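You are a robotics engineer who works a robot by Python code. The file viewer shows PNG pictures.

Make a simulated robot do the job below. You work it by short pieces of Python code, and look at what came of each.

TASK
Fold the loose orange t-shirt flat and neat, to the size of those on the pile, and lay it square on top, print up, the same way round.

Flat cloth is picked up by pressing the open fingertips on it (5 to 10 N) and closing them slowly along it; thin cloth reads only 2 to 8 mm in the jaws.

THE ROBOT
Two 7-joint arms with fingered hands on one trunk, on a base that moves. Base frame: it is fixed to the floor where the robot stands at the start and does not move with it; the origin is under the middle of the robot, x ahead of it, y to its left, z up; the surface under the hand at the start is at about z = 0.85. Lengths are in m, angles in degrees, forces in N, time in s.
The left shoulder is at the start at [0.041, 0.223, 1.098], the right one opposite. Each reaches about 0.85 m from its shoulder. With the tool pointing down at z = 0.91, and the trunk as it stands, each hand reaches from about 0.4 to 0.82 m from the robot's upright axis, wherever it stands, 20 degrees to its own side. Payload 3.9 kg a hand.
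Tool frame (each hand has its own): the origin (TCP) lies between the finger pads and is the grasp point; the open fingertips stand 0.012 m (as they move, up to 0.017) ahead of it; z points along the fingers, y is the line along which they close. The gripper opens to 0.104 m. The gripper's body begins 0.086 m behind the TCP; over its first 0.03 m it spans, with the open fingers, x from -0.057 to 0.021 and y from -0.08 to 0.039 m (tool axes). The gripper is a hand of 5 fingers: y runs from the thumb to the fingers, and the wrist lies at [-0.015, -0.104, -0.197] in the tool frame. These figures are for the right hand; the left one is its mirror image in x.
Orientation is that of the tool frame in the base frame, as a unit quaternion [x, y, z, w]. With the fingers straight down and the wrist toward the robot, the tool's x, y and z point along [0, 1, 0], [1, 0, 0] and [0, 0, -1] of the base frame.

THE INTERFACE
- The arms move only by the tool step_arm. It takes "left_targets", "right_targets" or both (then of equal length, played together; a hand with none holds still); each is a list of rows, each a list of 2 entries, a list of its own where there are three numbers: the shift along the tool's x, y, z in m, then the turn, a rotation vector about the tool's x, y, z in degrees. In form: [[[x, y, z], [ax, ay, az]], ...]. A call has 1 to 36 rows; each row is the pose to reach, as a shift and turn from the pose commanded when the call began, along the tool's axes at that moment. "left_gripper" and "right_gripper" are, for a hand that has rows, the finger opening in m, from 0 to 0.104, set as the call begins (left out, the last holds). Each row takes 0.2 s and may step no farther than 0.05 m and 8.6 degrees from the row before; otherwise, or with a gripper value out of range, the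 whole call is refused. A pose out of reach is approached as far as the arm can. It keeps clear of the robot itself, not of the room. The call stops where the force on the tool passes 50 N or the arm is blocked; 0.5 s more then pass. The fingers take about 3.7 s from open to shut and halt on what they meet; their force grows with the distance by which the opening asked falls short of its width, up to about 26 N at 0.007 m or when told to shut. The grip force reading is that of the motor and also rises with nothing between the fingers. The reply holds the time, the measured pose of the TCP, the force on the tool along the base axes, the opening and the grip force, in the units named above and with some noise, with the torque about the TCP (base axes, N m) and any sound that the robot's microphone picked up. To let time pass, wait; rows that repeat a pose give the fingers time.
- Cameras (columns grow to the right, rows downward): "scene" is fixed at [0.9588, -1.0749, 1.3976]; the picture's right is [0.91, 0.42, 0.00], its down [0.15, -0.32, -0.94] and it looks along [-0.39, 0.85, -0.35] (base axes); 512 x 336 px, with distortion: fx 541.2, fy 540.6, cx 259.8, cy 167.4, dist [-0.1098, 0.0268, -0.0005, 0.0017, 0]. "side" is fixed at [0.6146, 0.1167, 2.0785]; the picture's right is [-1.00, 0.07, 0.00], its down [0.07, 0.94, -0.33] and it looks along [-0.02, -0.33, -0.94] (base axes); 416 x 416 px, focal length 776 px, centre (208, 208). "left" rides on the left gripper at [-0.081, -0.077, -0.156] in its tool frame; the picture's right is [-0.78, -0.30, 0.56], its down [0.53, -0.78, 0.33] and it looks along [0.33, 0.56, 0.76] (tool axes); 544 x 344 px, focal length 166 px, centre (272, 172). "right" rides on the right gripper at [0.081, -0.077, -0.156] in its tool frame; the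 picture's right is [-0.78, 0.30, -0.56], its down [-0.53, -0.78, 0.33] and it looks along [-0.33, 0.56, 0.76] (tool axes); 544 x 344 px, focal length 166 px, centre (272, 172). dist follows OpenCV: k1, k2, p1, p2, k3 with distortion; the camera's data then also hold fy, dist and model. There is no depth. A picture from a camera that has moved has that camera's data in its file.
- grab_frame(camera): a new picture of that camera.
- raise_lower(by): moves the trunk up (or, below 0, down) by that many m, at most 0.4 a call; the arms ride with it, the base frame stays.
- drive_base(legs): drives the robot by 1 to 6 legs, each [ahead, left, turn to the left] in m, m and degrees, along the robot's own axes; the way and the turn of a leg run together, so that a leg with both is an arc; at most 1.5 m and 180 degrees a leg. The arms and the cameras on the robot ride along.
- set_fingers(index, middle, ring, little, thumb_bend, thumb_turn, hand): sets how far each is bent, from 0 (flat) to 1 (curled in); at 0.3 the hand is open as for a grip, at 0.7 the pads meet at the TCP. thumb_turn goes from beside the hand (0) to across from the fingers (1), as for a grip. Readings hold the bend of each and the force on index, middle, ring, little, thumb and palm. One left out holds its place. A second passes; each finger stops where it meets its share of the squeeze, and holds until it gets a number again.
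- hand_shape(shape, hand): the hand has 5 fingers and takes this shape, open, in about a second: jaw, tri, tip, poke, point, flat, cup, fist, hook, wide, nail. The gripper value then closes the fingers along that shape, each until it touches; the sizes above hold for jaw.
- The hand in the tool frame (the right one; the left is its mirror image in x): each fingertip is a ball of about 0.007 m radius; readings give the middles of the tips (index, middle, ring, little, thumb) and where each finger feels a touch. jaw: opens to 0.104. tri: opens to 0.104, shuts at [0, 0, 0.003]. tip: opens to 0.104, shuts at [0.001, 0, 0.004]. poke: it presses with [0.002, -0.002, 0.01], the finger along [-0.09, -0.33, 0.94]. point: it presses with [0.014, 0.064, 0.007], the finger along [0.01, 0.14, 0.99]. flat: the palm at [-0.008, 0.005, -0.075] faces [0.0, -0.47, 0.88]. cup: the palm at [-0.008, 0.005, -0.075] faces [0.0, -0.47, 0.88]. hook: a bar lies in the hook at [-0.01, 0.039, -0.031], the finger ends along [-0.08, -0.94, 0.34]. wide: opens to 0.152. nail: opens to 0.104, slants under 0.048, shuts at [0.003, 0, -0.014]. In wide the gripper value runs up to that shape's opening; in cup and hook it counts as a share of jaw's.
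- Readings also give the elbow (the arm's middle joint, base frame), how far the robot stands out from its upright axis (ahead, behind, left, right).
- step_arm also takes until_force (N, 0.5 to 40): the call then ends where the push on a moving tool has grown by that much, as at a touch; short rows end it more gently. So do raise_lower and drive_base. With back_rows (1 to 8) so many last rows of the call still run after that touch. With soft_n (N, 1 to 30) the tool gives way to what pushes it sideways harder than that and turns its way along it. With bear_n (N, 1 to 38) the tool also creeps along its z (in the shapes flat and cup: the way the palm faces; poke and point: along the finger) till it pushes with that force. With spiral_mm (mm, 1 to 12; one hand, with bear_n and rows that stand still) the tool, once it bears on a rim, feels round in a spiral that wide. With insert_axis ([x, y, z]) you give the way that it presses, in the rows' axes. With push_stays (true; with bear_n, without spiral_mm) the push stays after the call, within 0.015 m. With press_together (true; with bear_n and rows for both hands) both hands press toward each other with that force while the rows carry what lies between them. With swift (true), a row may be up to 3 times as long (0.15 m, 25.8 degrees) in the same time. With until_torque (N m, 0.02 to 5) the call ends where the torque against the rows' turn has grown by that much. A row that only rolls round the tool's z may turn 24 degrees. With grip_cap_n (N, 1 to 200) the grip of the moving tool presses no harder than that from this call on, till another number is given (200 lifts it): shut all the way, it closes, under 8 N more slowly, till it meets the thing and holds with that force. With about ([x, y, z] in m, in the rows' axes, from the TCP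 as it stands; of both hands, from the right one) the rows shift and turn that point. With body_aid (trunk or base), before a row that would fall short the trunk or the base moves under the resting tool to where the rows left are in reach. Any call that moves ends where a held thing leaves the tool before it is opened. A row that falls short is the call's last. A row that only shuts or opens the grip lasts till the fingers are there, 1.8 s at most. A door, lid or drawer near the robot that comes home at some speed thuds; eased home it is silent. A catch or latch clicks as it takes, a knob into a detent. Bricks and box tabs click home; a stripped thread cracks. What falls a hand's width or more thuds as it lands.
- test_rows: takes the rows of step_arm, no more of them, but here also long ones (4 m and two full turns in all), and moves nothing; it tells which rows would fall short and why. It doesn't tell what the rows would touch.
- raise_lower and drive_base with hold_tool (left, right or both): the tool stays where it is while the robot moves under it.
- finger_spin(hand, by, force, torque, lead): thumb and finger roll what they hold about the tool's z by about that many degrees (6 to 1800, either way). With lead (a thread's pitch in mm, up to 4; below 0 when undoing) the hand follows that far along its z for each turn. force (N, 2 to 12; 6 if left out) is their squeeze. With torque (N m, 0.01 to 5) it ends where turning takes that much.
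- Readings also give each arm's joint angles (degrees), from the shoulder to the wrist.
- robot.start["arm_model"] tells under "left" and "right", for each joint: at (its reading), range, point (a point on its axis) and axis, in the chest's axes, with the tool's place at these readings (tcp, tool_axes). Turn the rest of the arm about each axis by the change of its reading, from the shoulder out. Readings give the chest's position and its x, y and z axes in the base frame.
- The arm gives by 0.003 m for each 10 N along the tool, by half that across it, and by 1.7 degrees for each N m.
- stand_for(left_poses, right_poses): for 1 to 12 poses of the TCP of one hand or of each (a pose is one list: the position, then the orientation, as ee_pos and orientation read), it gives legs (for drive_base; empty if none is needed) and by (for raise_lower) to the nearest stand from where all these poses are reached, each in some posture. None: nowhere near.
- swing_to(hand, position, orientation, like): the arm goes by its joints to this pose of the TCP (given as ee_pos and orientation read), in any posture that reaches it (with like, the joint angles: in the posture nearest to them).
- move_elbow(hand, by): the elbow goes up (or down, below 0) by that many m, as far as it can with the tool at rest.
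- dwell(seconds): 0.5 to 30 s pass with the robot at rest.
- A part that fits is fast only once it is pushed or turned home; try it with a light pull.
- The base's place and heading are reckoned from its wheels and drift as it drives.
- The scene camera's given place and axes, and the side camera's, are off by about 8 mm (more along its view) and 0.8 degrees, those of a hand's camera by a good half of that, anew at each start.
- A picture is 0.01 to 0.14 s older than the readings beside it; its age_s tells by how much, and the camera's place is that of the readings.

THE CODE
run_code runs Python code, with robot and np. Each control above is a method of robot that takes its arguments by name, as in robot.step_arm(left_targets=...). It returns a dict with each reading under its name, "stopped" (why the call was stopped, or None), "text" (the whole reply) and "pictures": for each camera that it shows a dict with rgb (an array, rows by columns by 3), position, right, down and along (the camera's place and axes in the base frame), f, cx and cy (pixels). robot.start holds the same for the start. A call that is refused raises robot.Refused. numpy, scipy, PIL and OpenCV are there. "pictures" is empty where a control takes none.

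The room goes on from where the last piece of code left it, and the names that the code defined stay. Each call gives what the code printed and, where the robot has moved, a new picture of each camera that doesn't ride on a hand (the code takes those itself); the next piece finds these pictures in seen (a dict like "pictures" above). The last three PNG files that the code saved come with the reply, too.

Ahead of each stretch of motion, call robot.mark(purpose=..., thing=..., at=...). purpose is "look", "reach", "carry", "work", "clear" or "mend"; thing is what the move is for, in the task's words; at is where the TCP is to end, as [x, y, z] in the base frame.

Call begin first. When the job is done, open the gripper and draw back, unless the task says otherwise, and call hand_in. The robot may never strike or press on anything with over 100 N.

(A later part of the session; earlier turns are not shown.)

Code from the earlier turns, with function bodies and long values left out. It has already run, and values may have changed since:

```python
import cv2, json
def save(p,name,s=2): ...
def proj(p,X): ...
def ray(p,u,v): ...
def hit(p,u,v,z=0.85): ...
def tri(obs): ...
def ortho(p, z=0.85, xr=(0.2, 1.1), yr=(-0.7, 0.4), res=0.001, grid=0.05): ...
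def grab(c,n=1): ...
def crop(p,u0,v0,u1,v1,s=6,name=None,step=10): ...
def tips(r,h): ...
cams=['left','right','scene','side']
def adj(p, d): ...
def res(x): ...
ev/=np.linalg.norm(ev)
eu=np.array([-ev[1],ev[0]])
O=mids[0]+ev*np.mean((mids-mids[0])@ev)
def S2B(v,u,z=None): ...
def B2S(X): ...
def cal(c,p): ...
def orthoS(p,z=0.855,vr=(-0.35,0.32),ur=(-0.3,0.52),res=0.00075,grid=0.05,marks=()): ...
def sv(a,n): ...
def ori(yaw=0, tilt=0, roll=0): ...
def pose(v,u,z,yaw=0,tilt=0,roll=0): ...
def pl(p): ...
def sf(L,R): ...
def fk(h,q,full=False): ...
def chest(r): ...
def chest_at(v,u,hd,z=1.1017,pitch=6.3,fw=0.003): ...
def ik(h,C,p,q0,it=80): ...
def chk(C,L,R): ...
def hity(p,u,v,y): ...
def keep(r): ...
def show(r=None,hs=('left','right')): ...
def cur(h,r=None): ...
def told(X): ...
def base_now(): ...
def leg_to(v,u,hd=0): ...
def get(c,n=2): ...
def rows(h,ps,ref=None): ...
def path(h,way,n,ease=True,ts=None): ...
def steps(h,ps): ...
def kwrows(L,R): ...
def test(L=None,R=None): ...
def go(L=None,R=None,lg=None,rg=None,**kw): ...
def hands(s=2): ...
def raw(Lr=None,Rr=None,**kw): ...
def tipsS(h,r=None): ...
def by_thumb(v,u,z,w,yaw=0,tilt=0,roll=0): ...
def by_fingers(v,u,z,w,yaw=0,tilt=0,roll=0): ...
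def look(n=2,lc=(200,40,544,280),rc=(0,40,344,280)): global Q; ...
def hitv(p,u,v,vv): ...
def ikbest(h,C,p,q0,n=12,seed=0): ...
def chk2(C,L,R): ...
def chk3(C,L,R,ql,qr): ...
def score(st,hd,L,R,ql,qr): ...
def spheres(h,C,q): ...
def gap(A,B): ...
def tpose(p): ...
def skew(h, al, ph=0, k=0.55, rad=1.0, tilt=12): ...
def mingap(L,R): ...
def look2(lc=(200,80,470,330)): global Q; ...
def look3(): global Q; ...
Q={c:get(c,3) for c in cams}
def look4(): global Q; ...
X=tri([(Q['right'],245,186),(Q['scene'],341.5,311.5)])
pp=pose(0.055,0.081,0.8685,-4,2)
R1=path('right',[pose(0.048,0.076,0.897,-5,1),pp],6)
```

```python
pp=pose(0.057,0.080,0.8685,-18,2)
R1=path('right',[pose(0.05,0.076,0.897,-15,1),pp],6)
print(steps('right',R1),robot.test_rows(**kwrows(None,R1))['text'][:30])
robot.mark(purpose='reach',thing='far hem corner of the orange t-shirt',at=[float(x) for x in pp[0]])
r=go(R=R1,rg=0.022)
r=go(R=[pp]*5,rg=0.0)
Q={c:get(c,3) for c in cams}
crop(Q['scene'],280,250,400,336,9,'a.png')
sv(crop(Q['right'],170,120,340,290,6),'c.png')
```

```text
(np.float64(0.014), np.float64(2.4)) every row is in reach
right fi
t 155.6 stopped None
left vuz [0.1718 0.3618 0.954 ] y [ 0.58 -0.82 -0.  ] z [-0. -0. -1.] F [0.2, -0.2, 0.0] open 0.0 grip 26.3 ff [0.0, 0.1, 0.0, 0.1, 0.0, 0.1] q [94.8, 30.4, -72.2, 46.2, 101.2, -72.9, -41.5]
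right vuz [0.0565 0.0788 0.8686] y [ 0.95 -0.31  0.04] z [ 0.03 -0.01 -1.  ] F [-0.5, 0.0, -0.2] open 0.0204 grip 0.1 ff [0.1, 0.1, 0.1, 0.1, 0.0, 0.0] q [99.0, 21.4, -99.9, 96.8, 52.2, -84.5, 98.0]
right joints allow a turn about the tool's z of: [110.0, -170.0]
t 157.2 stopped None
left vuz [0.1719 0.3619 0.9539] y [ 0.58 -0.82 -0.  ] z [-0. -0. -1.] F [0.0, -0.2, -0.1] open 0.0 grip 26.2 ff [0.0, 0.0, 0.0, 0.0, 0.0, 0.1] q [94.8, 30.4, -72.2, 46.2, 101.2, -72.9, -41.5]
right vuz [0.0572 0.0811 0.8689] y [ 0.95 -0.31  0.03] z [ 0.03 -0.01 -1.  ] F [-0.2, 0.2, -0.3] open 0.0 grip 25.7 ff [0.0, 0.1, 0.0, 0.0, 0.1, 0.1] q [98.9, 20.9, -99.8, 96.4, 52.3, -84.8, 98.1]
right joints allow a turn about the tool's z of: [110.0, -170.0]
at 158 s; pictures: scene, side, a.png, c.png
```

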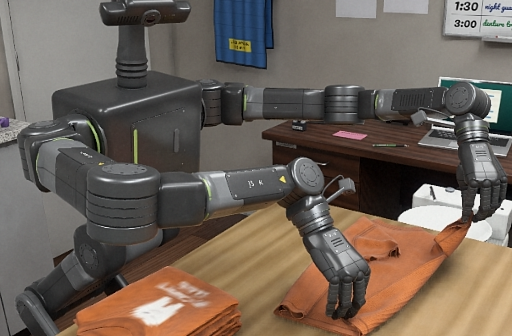

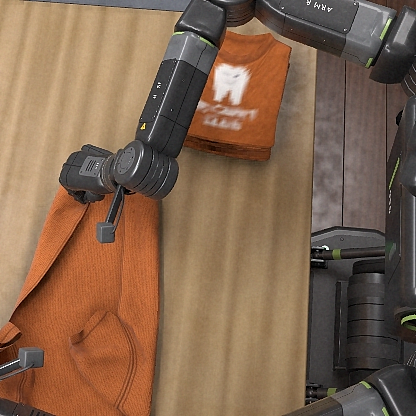

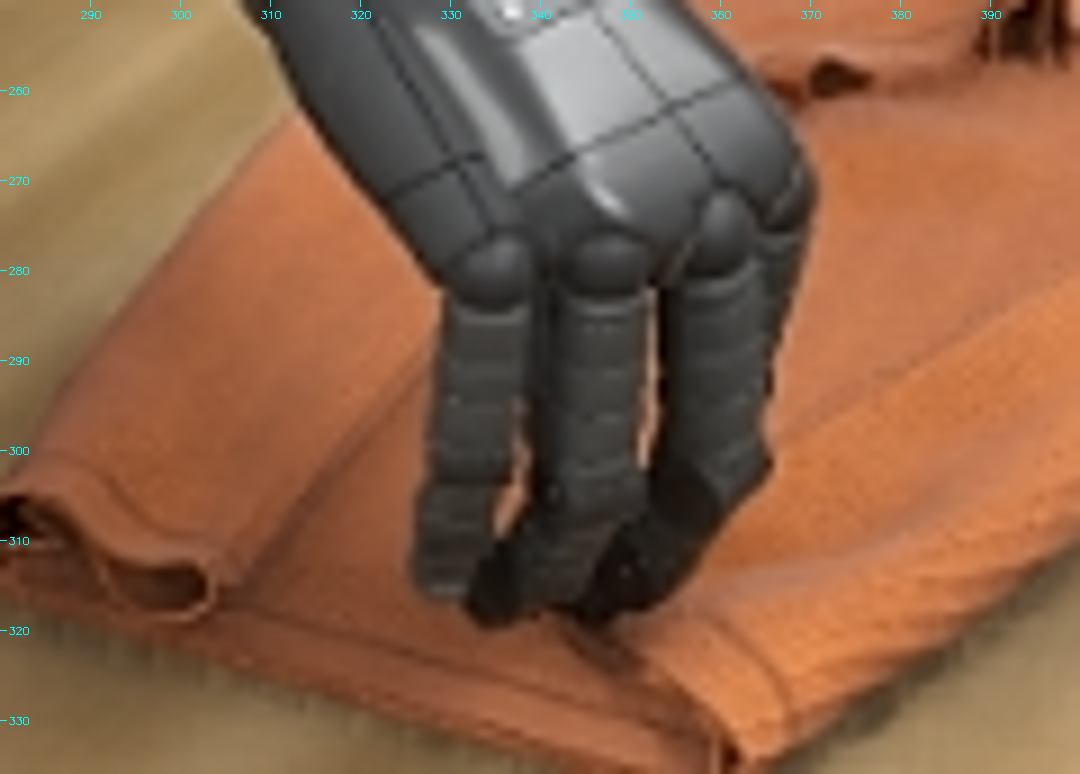

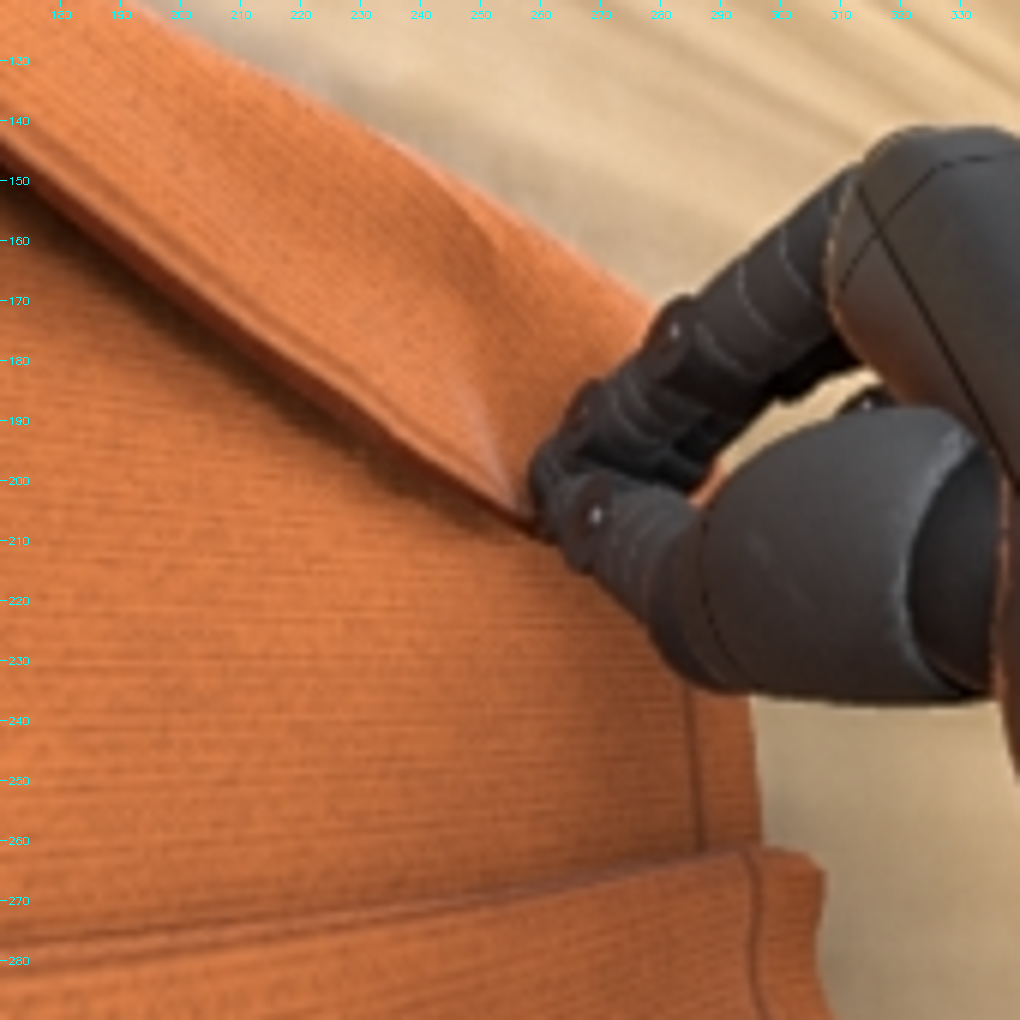

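```python
L1=path('left',[pose(0.11,0.364,0.972,-56,2),pose(0.045,0.362,0.958,-58,6),pose(0.005,0.36,0.928,-60,10)],14)
R1=path('right',[pose(0.058,0.076,0.884,-15,2),pose(0.054,0.062,0.888,-8,2),pose(0.05,0.054,0.886,-2,2)],14,ts=[0,0.3,0.65,1])
print(steps('left',L1),steps('right',R1),mingap(L1,R1),robot.test_rows(**kwrows(L1,R1))['text'][:60])
robot.mark(purpose='work',thing='far side of the orange t-shirt',at=[float(x) for x in L1[-1][0]])
r=go(L1,R1)
look4()
sv(np.hstack([orthoS(Q[c],z=0.862,vr=(-0.14,0.16),ur=ur,res=0.0005,grid=0.02) for c,ur in(('left',(0.18,0.5)),('right',(0.0,0.3)))]),'c.png')
```

```text
(np.float64(0.017), np.float64(1.2)) (np.float64(0.004), np.float64(1.8)) [0.172, 0.173, 0.174, 0.17, 0.164, 0.161, 0.159, 0.159, 0.158, 0.158, 0.159, 0.161, 0.163, 0.165] every row is in reach
left fingertips at the last pose, as n
t 161.8 stopped None
left vuz [0.0056 0.3608 0.9268] y [ 0.49 -0.85  0.17] z [ 0.09 -0.15 -0.98] F [0.2, -0.2, -0.1] open 0.0 grip 26.4 ff [0.0, 0.0, 0.0, 0.0, 0.0, 0.0] q [81.9, 63.9, -70.4, 101.7, 105.8, -54.8, -28.9]
right vuz [0.05   0.0534 0.8857] y [ 1.   -0.04  0.04] z [ 0.04 -0.   -1.  ] F [0.2, 0.5, -0.2] open 0.0 grip 25.9 ff [0.0, 0.0, 0.0, 0.0, 0.0, 0.0] q [100.5, 31.2, -98.6, 103.7, 52.9, -74.6, 82.1]
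left joints allow a turn about the tool's z of: [150.0, -180.0]
right joints allow a turn about the tool's z of: [130.0, -170.0]
at 165 s; pictures: scene, side, a.png, b.png, c.png
```

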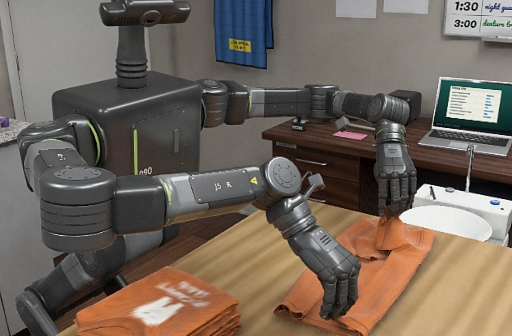

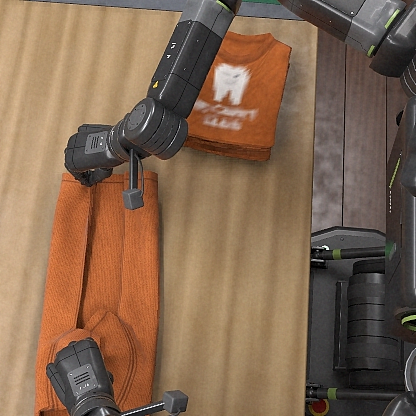

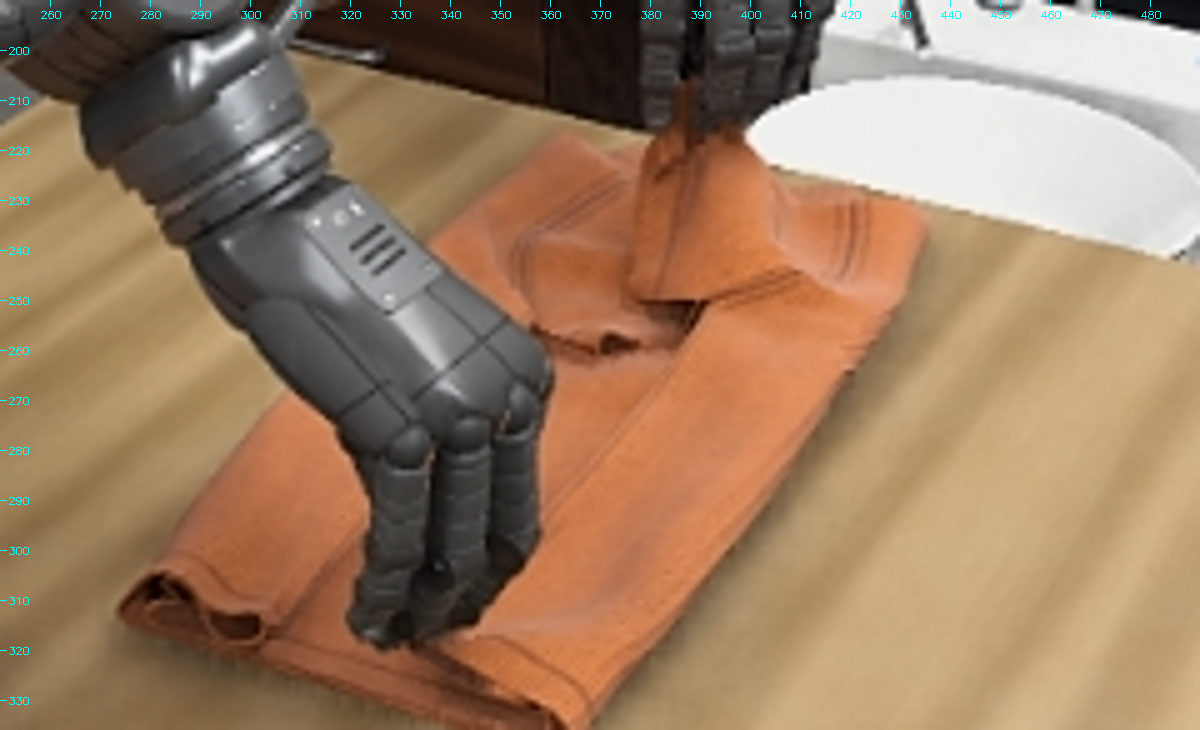

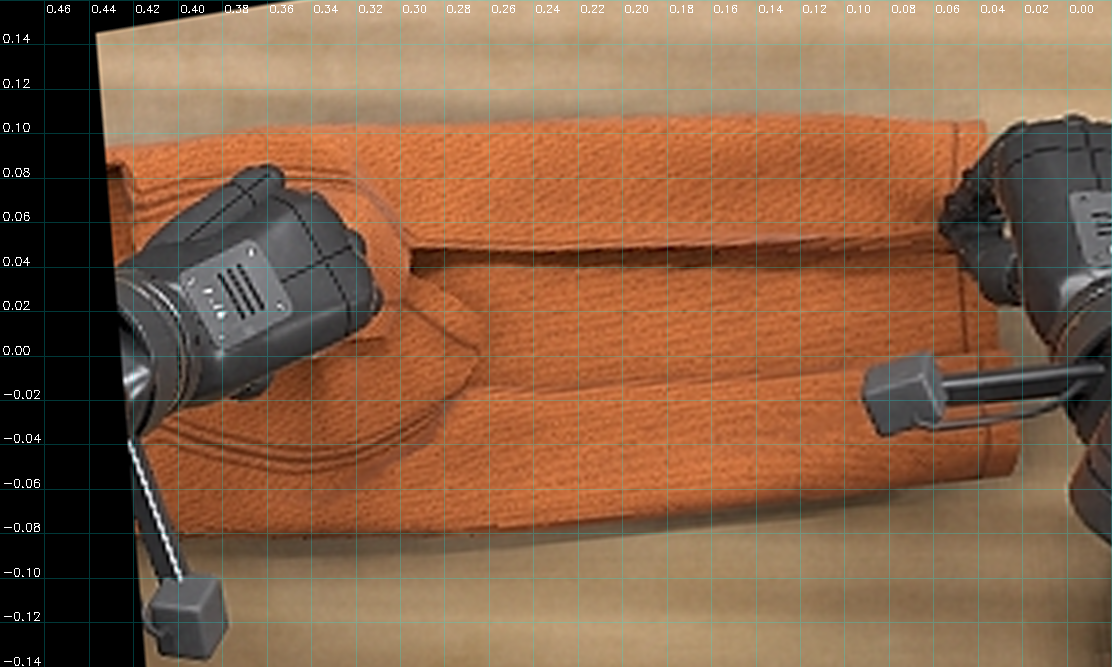

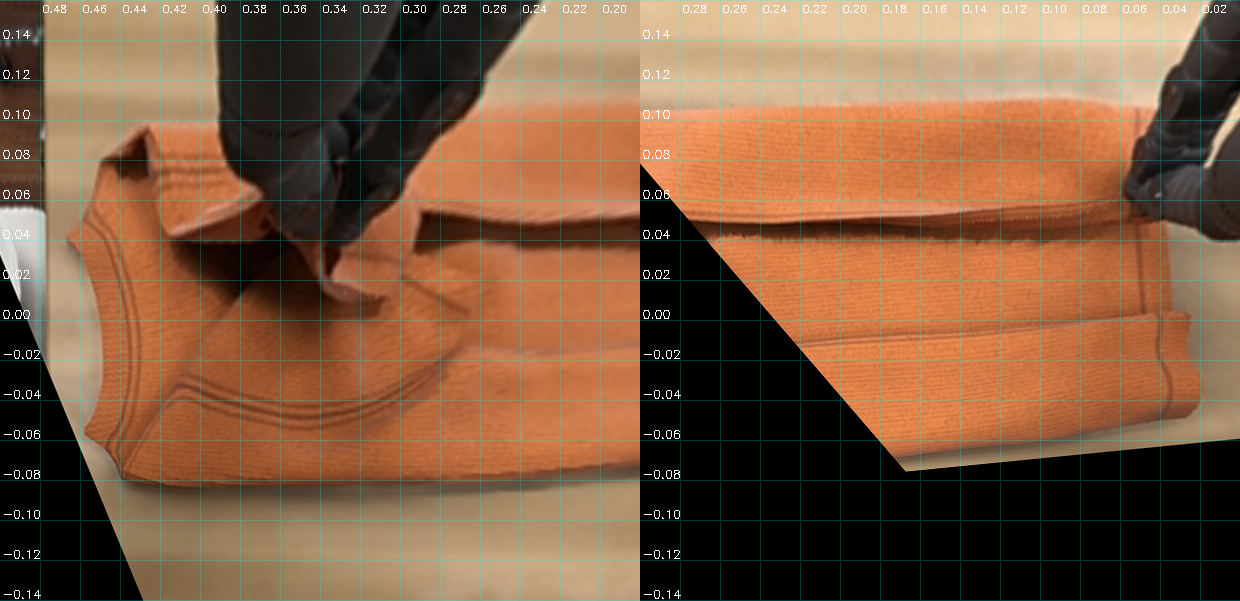

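```python
L1=path('left',[pose(-0.017,0.358,0.908,-60,13),pose(-0.032,0.355,0.889,-60,15)],7)
R1=path('right',[pose(0.053,0.051,0.878,0,2),pose(0.055,0.05,0.870,2,2)],7)
robot.mark(purpose='work',thing='far side of the orange t-shirt',at=[float(x) for x in L1[-1][0]])
r=go(L1,R1)
def look5():
    look4()
    sv(np.hstack([orthoS(Q[c],z=0.862,vr=(-0.14,0.16),ur=ur,res=0.0005,grid=0.02) for c,ur in(('left',(0.18,0.5)),('right',(0.0,0.3)))]),'c.png')
look5()
```

```text
t 167.2 stopped None
left vuz [-0.0325  0.3543  0.8893] y [ 0.48 -0.84  0.26] z [ 0.13 -0.22 -0.97] F [0.1, 0.1, 0.1] open 0.0 grip 25.5 ff [0.0, 0.1, 0.0, 0.1, 0.1, 0.1] q [73.2, 71.0, -70.6, 110.9, 106.5, -42.9, -31.8]
right vuz [0.0547 0.0503 0.8705] y [1.   0.03 0.04] z [ 0.04  0.   -1.  ] F [0.0, 0.7, 0.3] open 0.0 grip 25.8 ff [0.0, 0.0, 0.0, 0.0, 0.0, 0.0] q [99.5, 32.5, -100.2, 102.9, 52.2, -69.2, 78.4]
left joints allow a turn about the tool's z of: [160.0, -170.0]
right joints allow a turn about the tool's z of: [140.0, -160.0]
at 168 s; pictures: scene, side, a.png, b.png, c.png
```

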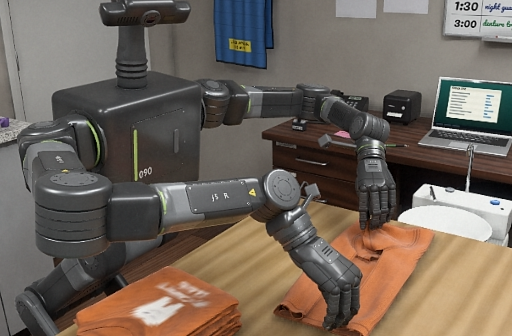

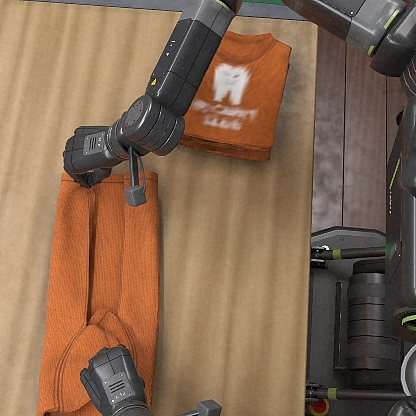

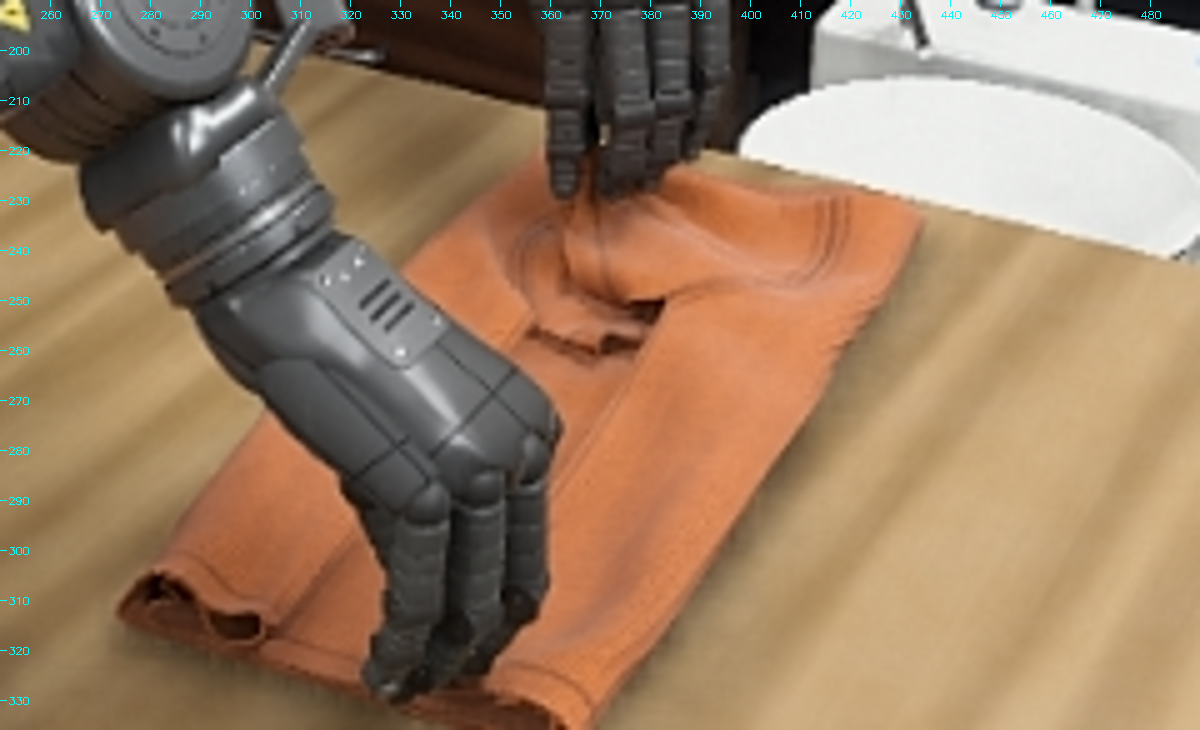

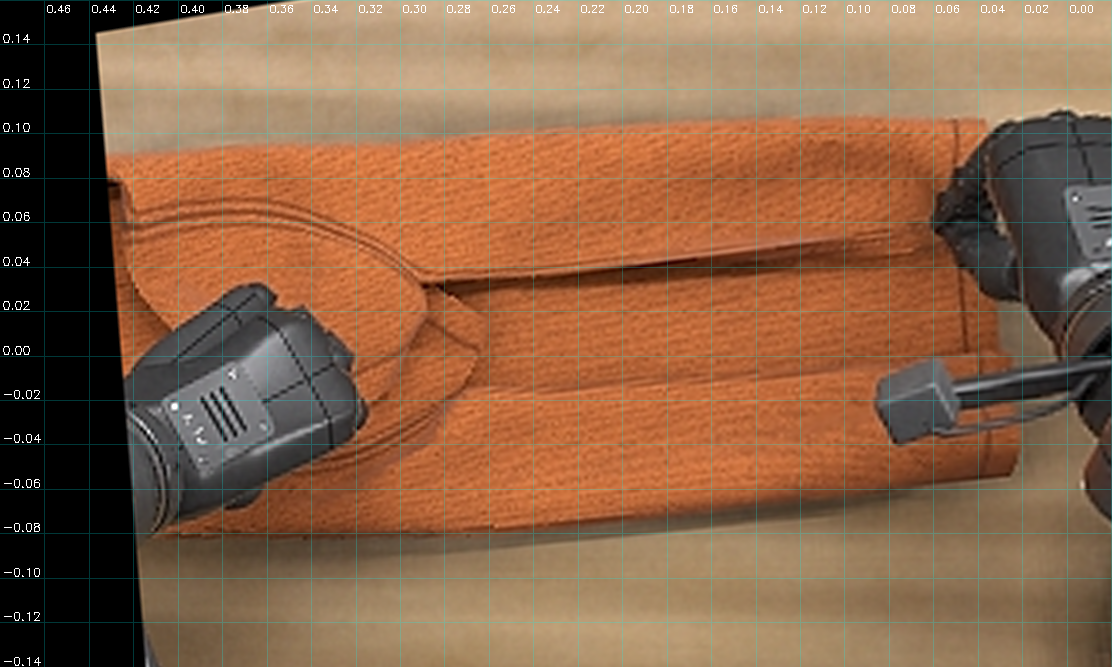

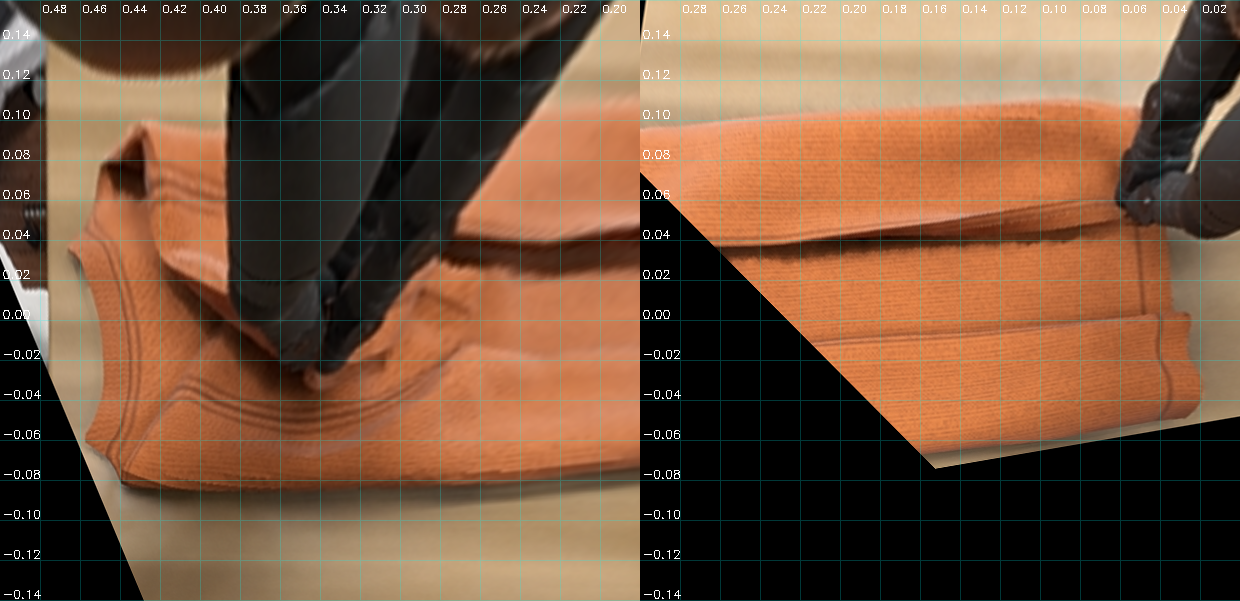

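```python
Q={c:get(c,4) for c in cams}
crop(Q['scene'],340,205,440,275,11,'a.png',step=5)
crop(Q['left'],210,120,380,300,6,'b.png')
crop(Q['right'],0,40,160,200,6,'c.png');
print(np.round(tipsS('left'),3))
```

```text
[[-0.038  0.349  0.886]
 [-0.021  0.36   0.885]
 [-0.009  0.367  0.888]
 [ 0.004  0.377  0.902]
 [-0.034  0.36   0.886]]
at 168 s; pictures: a.png, b.png, c.png
```

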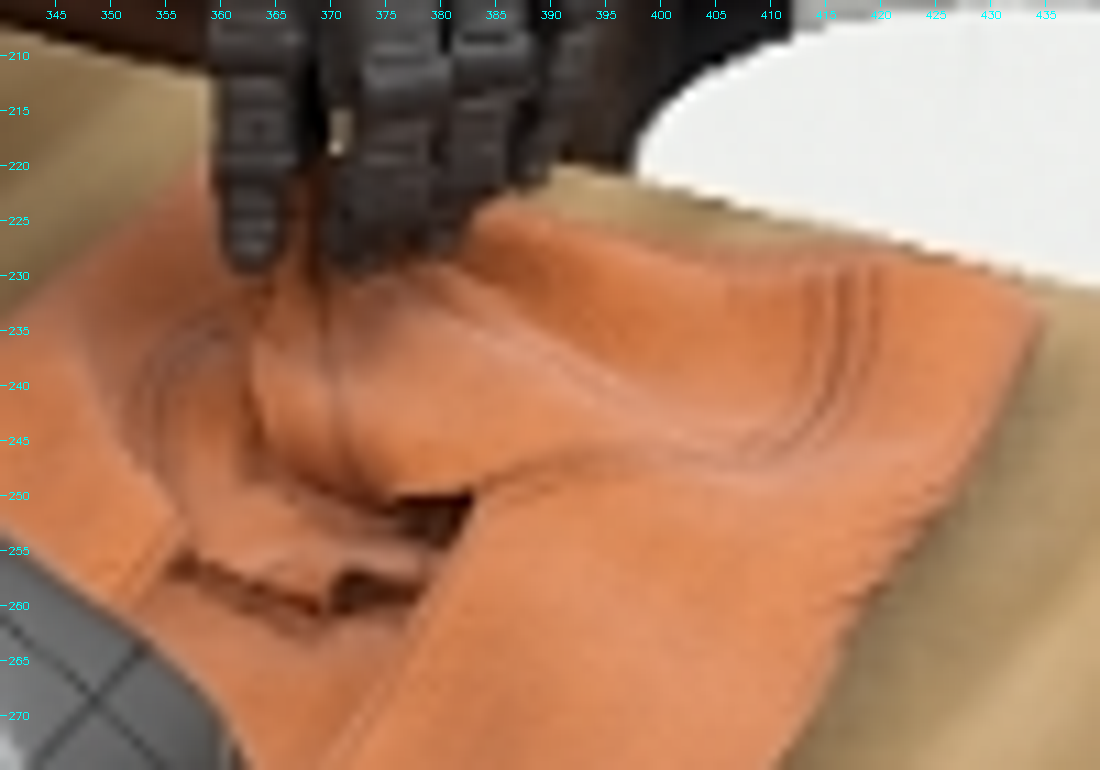

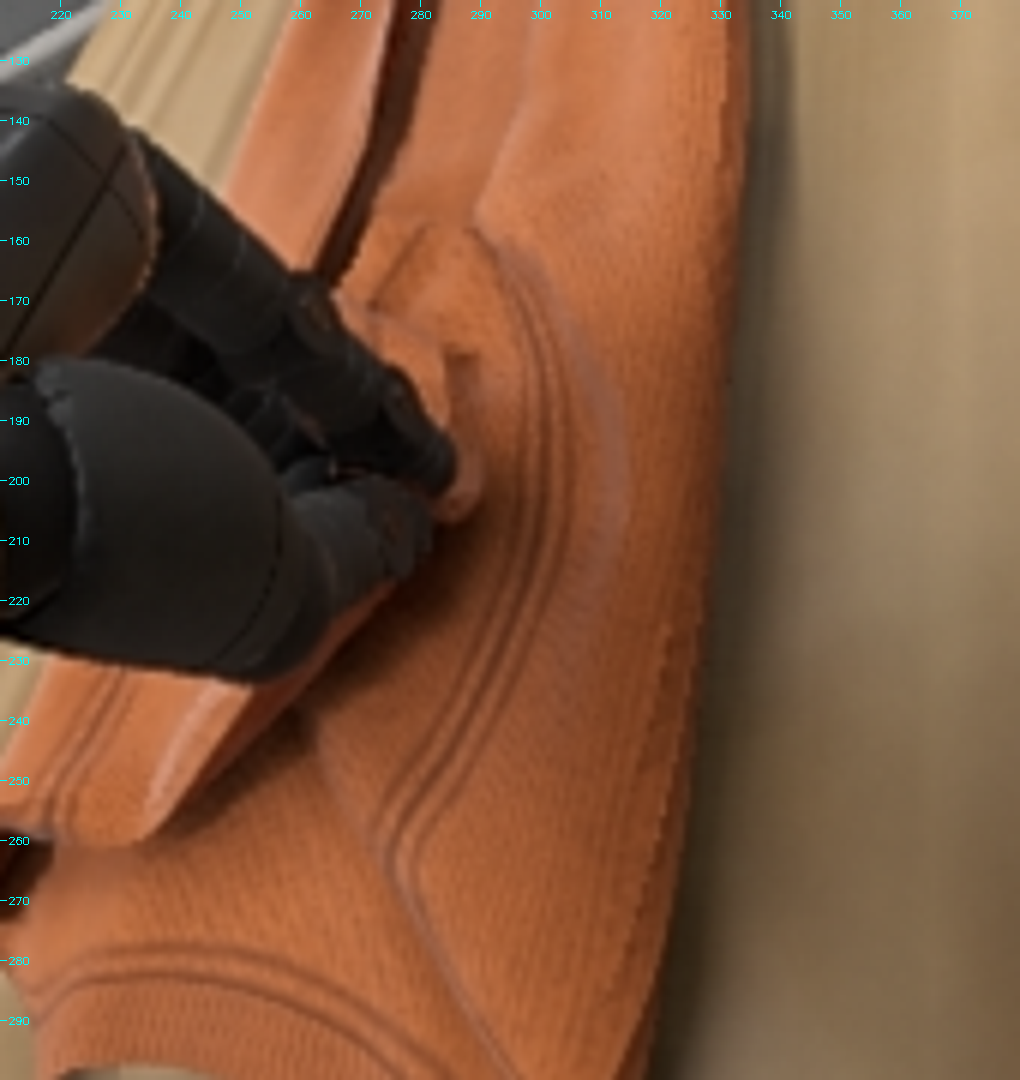

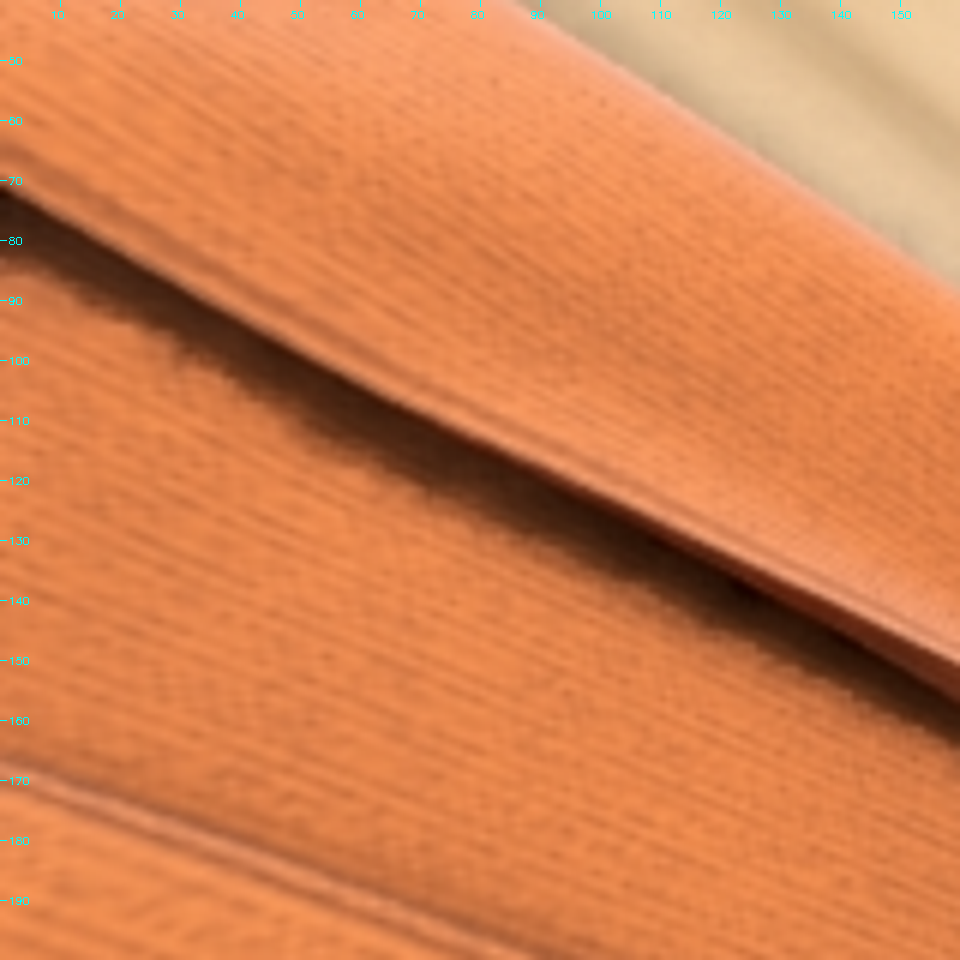

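```python
pl=pose(-0.040,0.349,0.878,-60,15);pr=cur('right')
robot.mark(purpose='work',thing='far sleeve of the orange t-shirt',at=[float(x) for x in pl[0]])
r=go(path('left',[pl],4))
robot.mark(purpose='clear',thing='far side of the orange t-shirt',at=[float(x) for x in S2B(-0.035,0.36,0.94)])
dz=[0,0,0.002,0.006,0.014,0.026,0.04,0.055,0.065]
L1=[(pl[0]+[0,0,z],pl[1]) for z in dz];R1=[(pr[0]+[0,0,z],pr[1]) for z in dz]
r=go(L1,R1,lg=0.026,rg=0.024)
look5()
```

```text
t 168.7 stopped None
left vuz [-0.039   0.3496  0.8776] y [ 0.49 -0.84  0.26] z [ 0.13 -0.22 -0.97] F [0.1, -0.2, 0.0] open 0.0 grip 26.3 ff [0.1, 0.0, 0.0, 0.0, 0.0, 0.1] q [71.8, 71.2, -71.3, 112.3, 104.8, -40.9, -31.0]
right vuz [0.0546 0.0504 0.8705] y [1.   0.03 0.04] z [ 0.04  0.   -1.  ] F [0.0, 0.6, 0.3] open 0.0 grip 26.5 ff [0.0, 0.0, 0.1, 0.1, 0.0, 0.0] q [99.5, 32.4, -100.2, 102.9, 52.2, -69.2, 78.4]
left joints allow a turn about the tool's z of: [170.0, -160.0]
t 171.1 stopped None
left vuz [-0.0402  0.3491  0.9432] y [ 0.48 -0.84  0.26] z [ 0.12 -0.23 -0.97] F [0.3, 0.0, -0.2] open 0.0272 grip 0.1 ff [0.0, 0.0, 0.0, 0.1, 0.1, 0.0] q [79.8, 71.5, -68.9, 112.8, 108.6, -48.9, -26.7]
right vuz [0.0549 0.05   0.935 ] y [1.   0.03 0.04] z [ 0.04  0.   -1.  ] F [-0.1, 0.2, -0.5] open 0.0232 grip 0.1 ff [0.1, 0.0, 0.1, 0.1, 0.0, 0.1] q [104.8, 32.9, -95.6, 102.8, 59.6, -73.8, 73.7]
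left joints allow a turn about the tool's z of: [160.0, -170.0]
right joints allow a turn about the tool's z of: [140.0, -150.0]
at 171 s; pictures: scene, side, a.png, b.png, c.png
```

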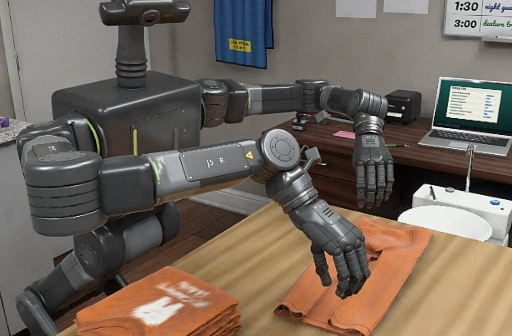

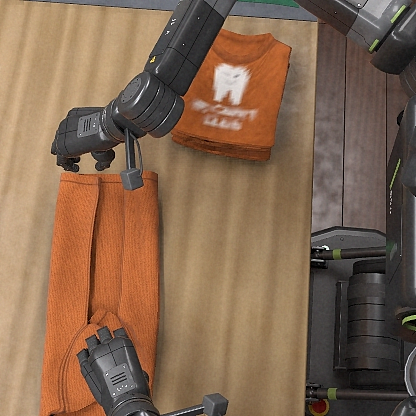

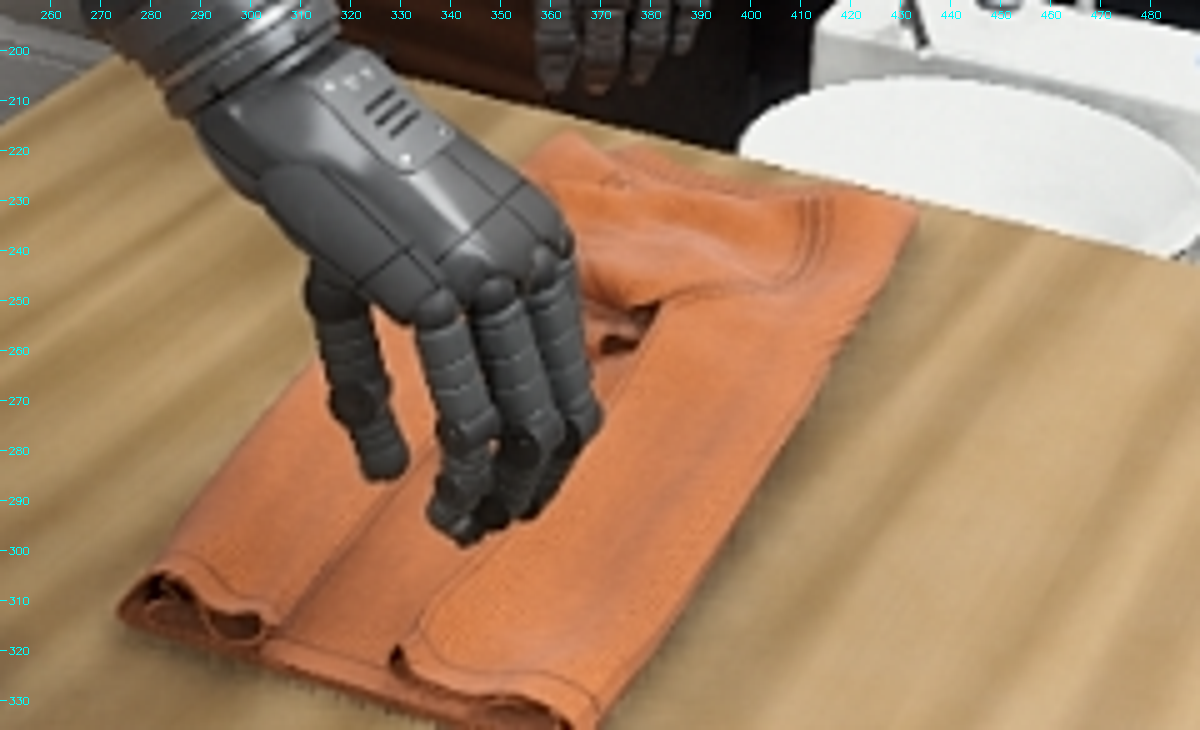

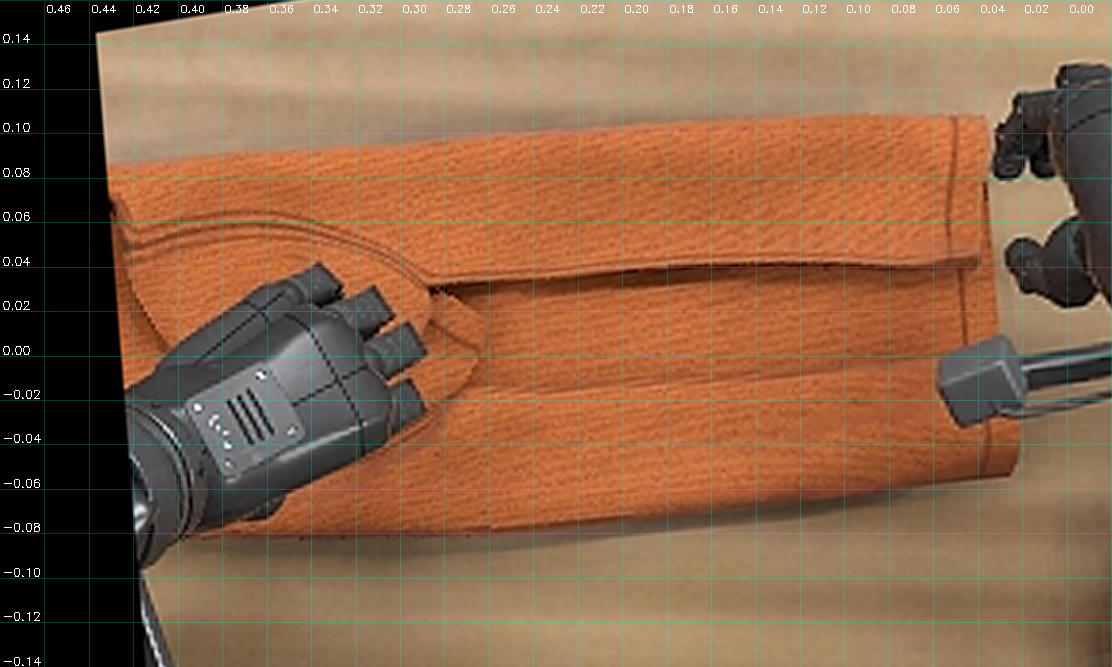

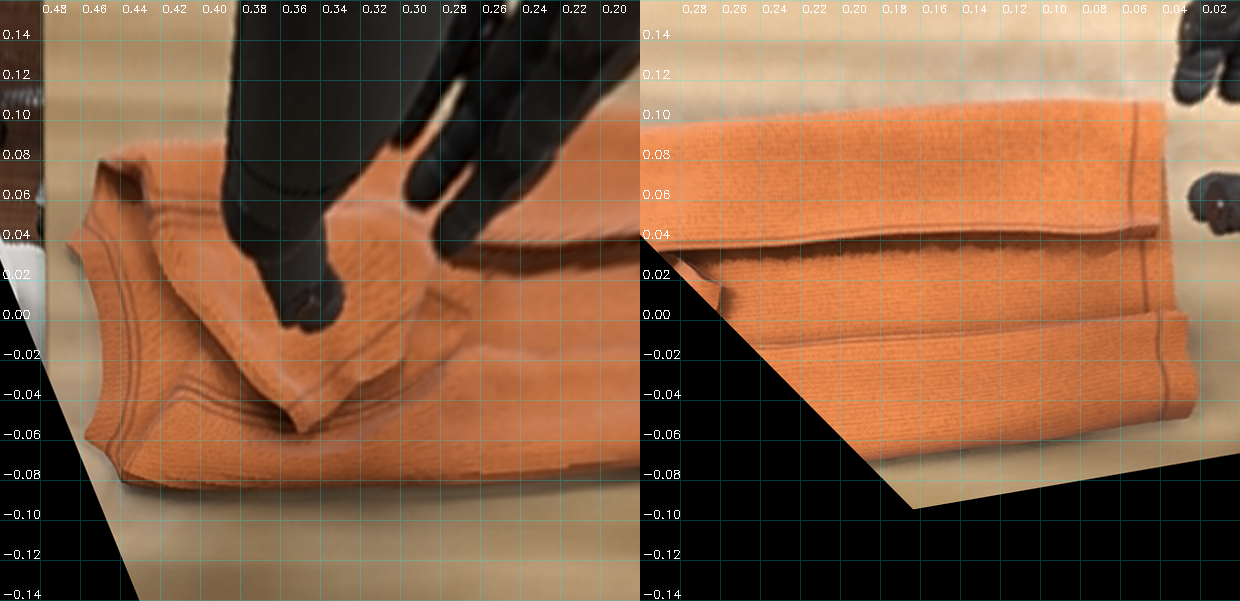

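```python
AX=np.radians(4.2);H0=np.array([0.0275,0.031]);aa=np.array([-np.sin(AX),np.cos(AX)]);bb=np.array([np.cos(AX),np.sin(AX)])
def sm2(s,m): return H0+s*bb+m*aa
def tosm(X): 
    q=B2S(X);d=q[:2]-H0;return np.round([d@bb,d@aa,q[2]],4)
def pS(s,m,z,yaw,tilt=0,roll=0):
    v,u=sm2(s,m);return pose(v,u,z,yaw+np.degrees(AX),tilt,roll)
def orthoM(p,z=0.865,sr=(-0.13,0.13),mr=(-0.04,0.46),res=0.00045,grid=0.02,marks=()):
    ss=np.arange(sr[1],sr[0],-res);ms=np.arange(mr[1],mr[0],-res)
    S_,M_=np.meshgrid(ss,ms,indexing='ij');VU=H0+S_.reshape(-1,1)*bb+M_.reshape(-1,1)*aa
    XY=O+VU[:,:1]*ev+VU[:,1:]*eu
    uv=proj(p,np.c_[XY,np.full(len(XY),z)]).reshape(S_.shape+(2,)).astype(np.float32)
    im=cv2.remap(np.ascontiguousarray(p['rgb']),uv[...,0]-0.5,uv[...,1]-0.5,cv2.INTER_CUBIC);ov=im.copy()
    gs=np.arange(np.ceil(sr[0]/grid)*grid,sr[1],grid);gm=np.arange(np.ceil(mr[0]/grid)*grid,mr[1],grid)
    for x in gs: r_=int(round((sr[1]-x)/res));cv2.line(ov,(0,r_),(im.shape[1],r_),(0,255,255),1)
    for y in gm: c=int(round((mr[1]-y)/res));cv2.line(ov,(c,0),(c,im.shape[0]),(0,255,255),1)
    im=cv2.addWeighted(im,0.8,ov,0.2,0)
    for x in gs: cv2.putText(im,'%.2f'%x,(2,int(round((sr[1]-x)/res))-2),0,0.4,(255,255,255),1)
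    for y in gm: cv2.putText(im,'%.2f'%y,(int(round((mr[1]-y)/res))+2,12),0,0.35,(255,255,255),1)
    for k in marks: cv2.circle(im,(int(round((mr[1]-k[1])/res)),int(round((sr[1]-k[0])/res))),3,(0,0,255),-1)
    return im
sv(orthoM(Q['side']),'a.png');sv(orthoM(Q['left'],z=0.868,mr=(0.18,0.47),res=0.0003),'b.png')
for sl,sr_,rl,rr in [(0.062,-0.045,0,0),(0.058,-0.042,0,0),(0.058,-0.042,5,0),(0.058,-0.042,-5,0),(0.058,-0.042,0,5),(0.058,-0.042,0,-5)]:
    L1=path('left',[pS(sl,0.34,0.93,-90,0,rl),pS(sl,0.34,0.868,-90,0,rl)],16);R1=path('right',[pS(sr_,0.30,0.93,85,0,rr),pS(sr_,0.34,0.868,90,0,rr)],16)
    print(sl,sr_,rl,rr,mingap(L1,R1)[-5:])
```

```text
0.062 -0.045 0 0 [0.023, 0.024, 0.025, 0.021, 0.019]
0.058 -0.042 0 0 [0.016, 0.017, 0.018, 0.014, 0.012]
0.058 -0.042 5 0 [0.011, 0.009, 0.01, 0.006, 0.003]
0.058 -0.042 -5 0 [0.021, 0.025, 0.027, 0.023, 0.02]
0.058 -0.042 0 5 [0.012, 0.013, 0.01, 0.006, 0.004]
0.058 -0.042 0 -5 [0.021, 0.021, 0.023, 0.023, 0.021]
at 171 s; pictures: a.png, b.png
```

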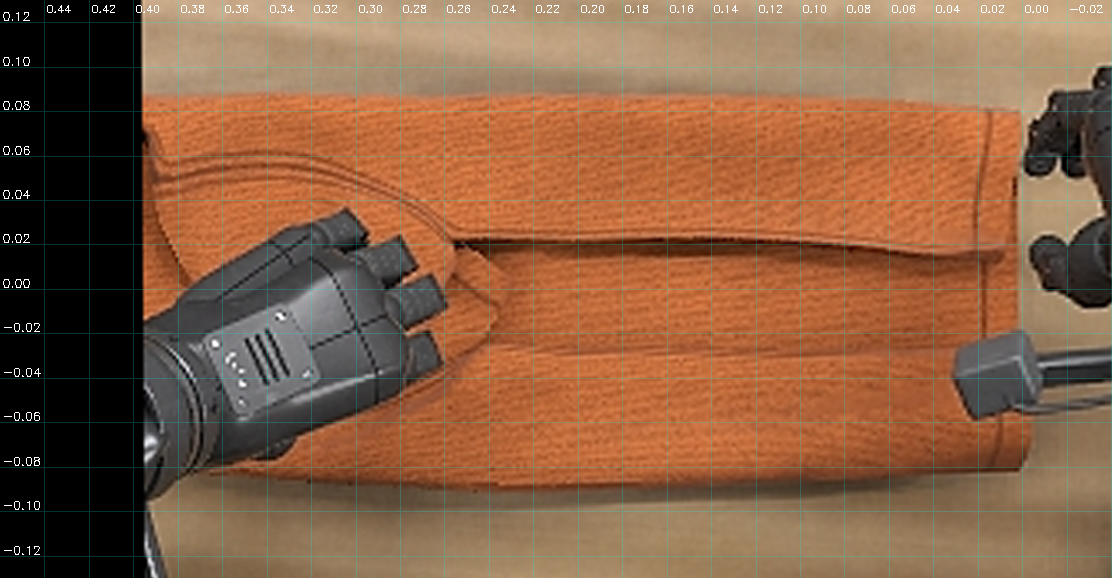

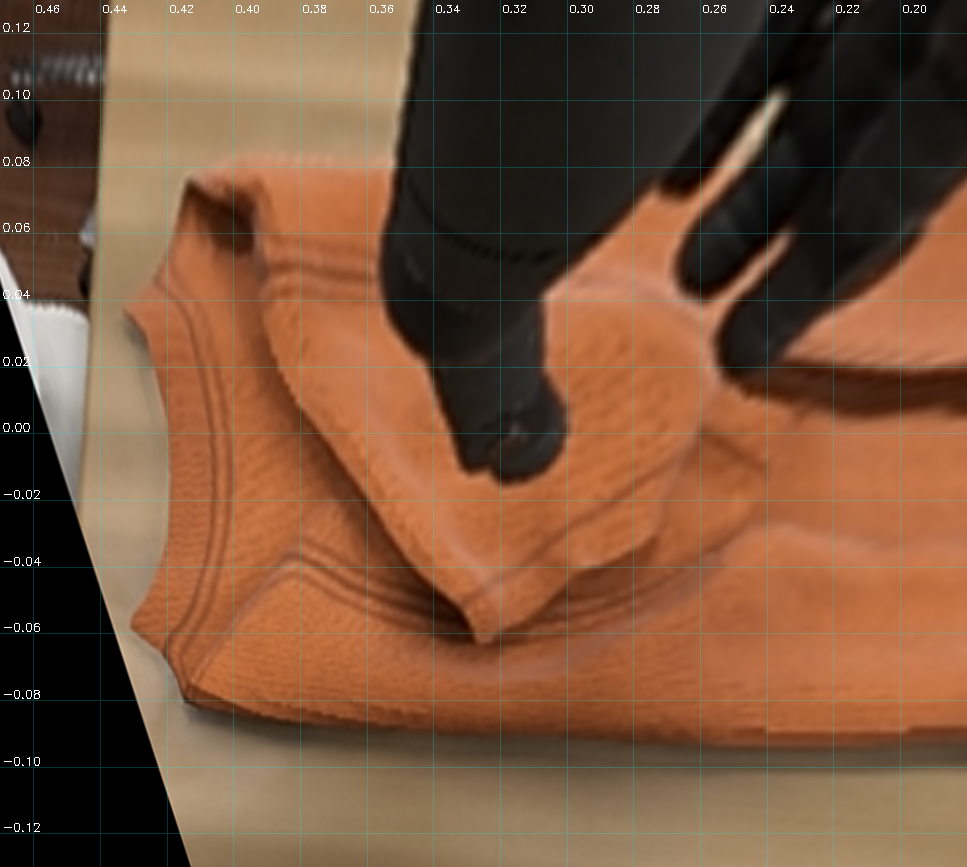

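```python
SL,SR,RL,RR=0.060,-0.041,-3,-2
def pl_(m,z,t=0): return pS(SL,m,z,-90,-t,RL)
def pr_(m,z,t=0): return pS(SR,m,z,90,t,RR)
L1=path('left',[pS(0.035,0.345,0.935,-80,6,-2),pl_(0.348,0.915),pl_(0.348,0.895)],20,ts=[0,0.4,0.8,1])
R1=path('right',[pS(-0.02,0.16,0.945,50,0,-1),pS(SR,0.32,0.925,87,0,RR),pr_(0.348,0.895)],20,ts=[0,0.42,0.8,1])
print(steps('left',L1),steps('right',R1),mingap(L1,R1))
FW=[(0.348,0.868,0),(0.321,0.868,0),(0.305,0.905,0),(0.265,0.942,4),(0.21,0.955,10),(0.16,0.937,16),(0.13,0.91,20),(0.112,0.889,20),(0.09,0.9,20),(0.09,0.95,10)]
L2=L1[1::2]+[pl_(*w) for w in FW];R2=R1[1::2]+[pr_(*w) for w in FW]
print(mingap(L2,R2))
print(robot.test_rows(**kwrows(L2,R2))['text'][:700])
```

```text
(np.float64(0.012), np.float64(2.7)) (np.float64(0.031), np.float64(7.5)) [0.172, 0.174, 0.179, 0.186, 0.168, 0.147, 0.124, 0.101, 0.077, 0.053, 0.031, 0.017, 0.013, 0.016, 0.023, 0.026, 0.026, 0.024, 0.022, 0.022]
[0.174, 0.186, 0.147, 0.101, 0.053, 0.017, 0.016, 0.026, 0.024, 0.022, 0.022, 0.022, 0.022, 0.022, 0.022, 0.022, 0.022, 0.022, 0.022, 0.022]
every row is in reach
left fingertips at the last pose, as now bent (base frame): [[0.783, -0.309, 0.943], [0.8, -0.311, 0.942], [0.816, -0.314, 0.945], [0.832, -0.319, 0.956], [0.793, -0.27, 0.951]]
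right fingertips at the last pose, as now bent (base frame): [[0.686, -0.262, 0.95], [0.703, -0.264, 0.95], [0.718, -0.266, 0.955], [0.734, -0.267, 0.967], [0.688, -0.301, 0.944]]
at 171 s; pictures: scene, side
```

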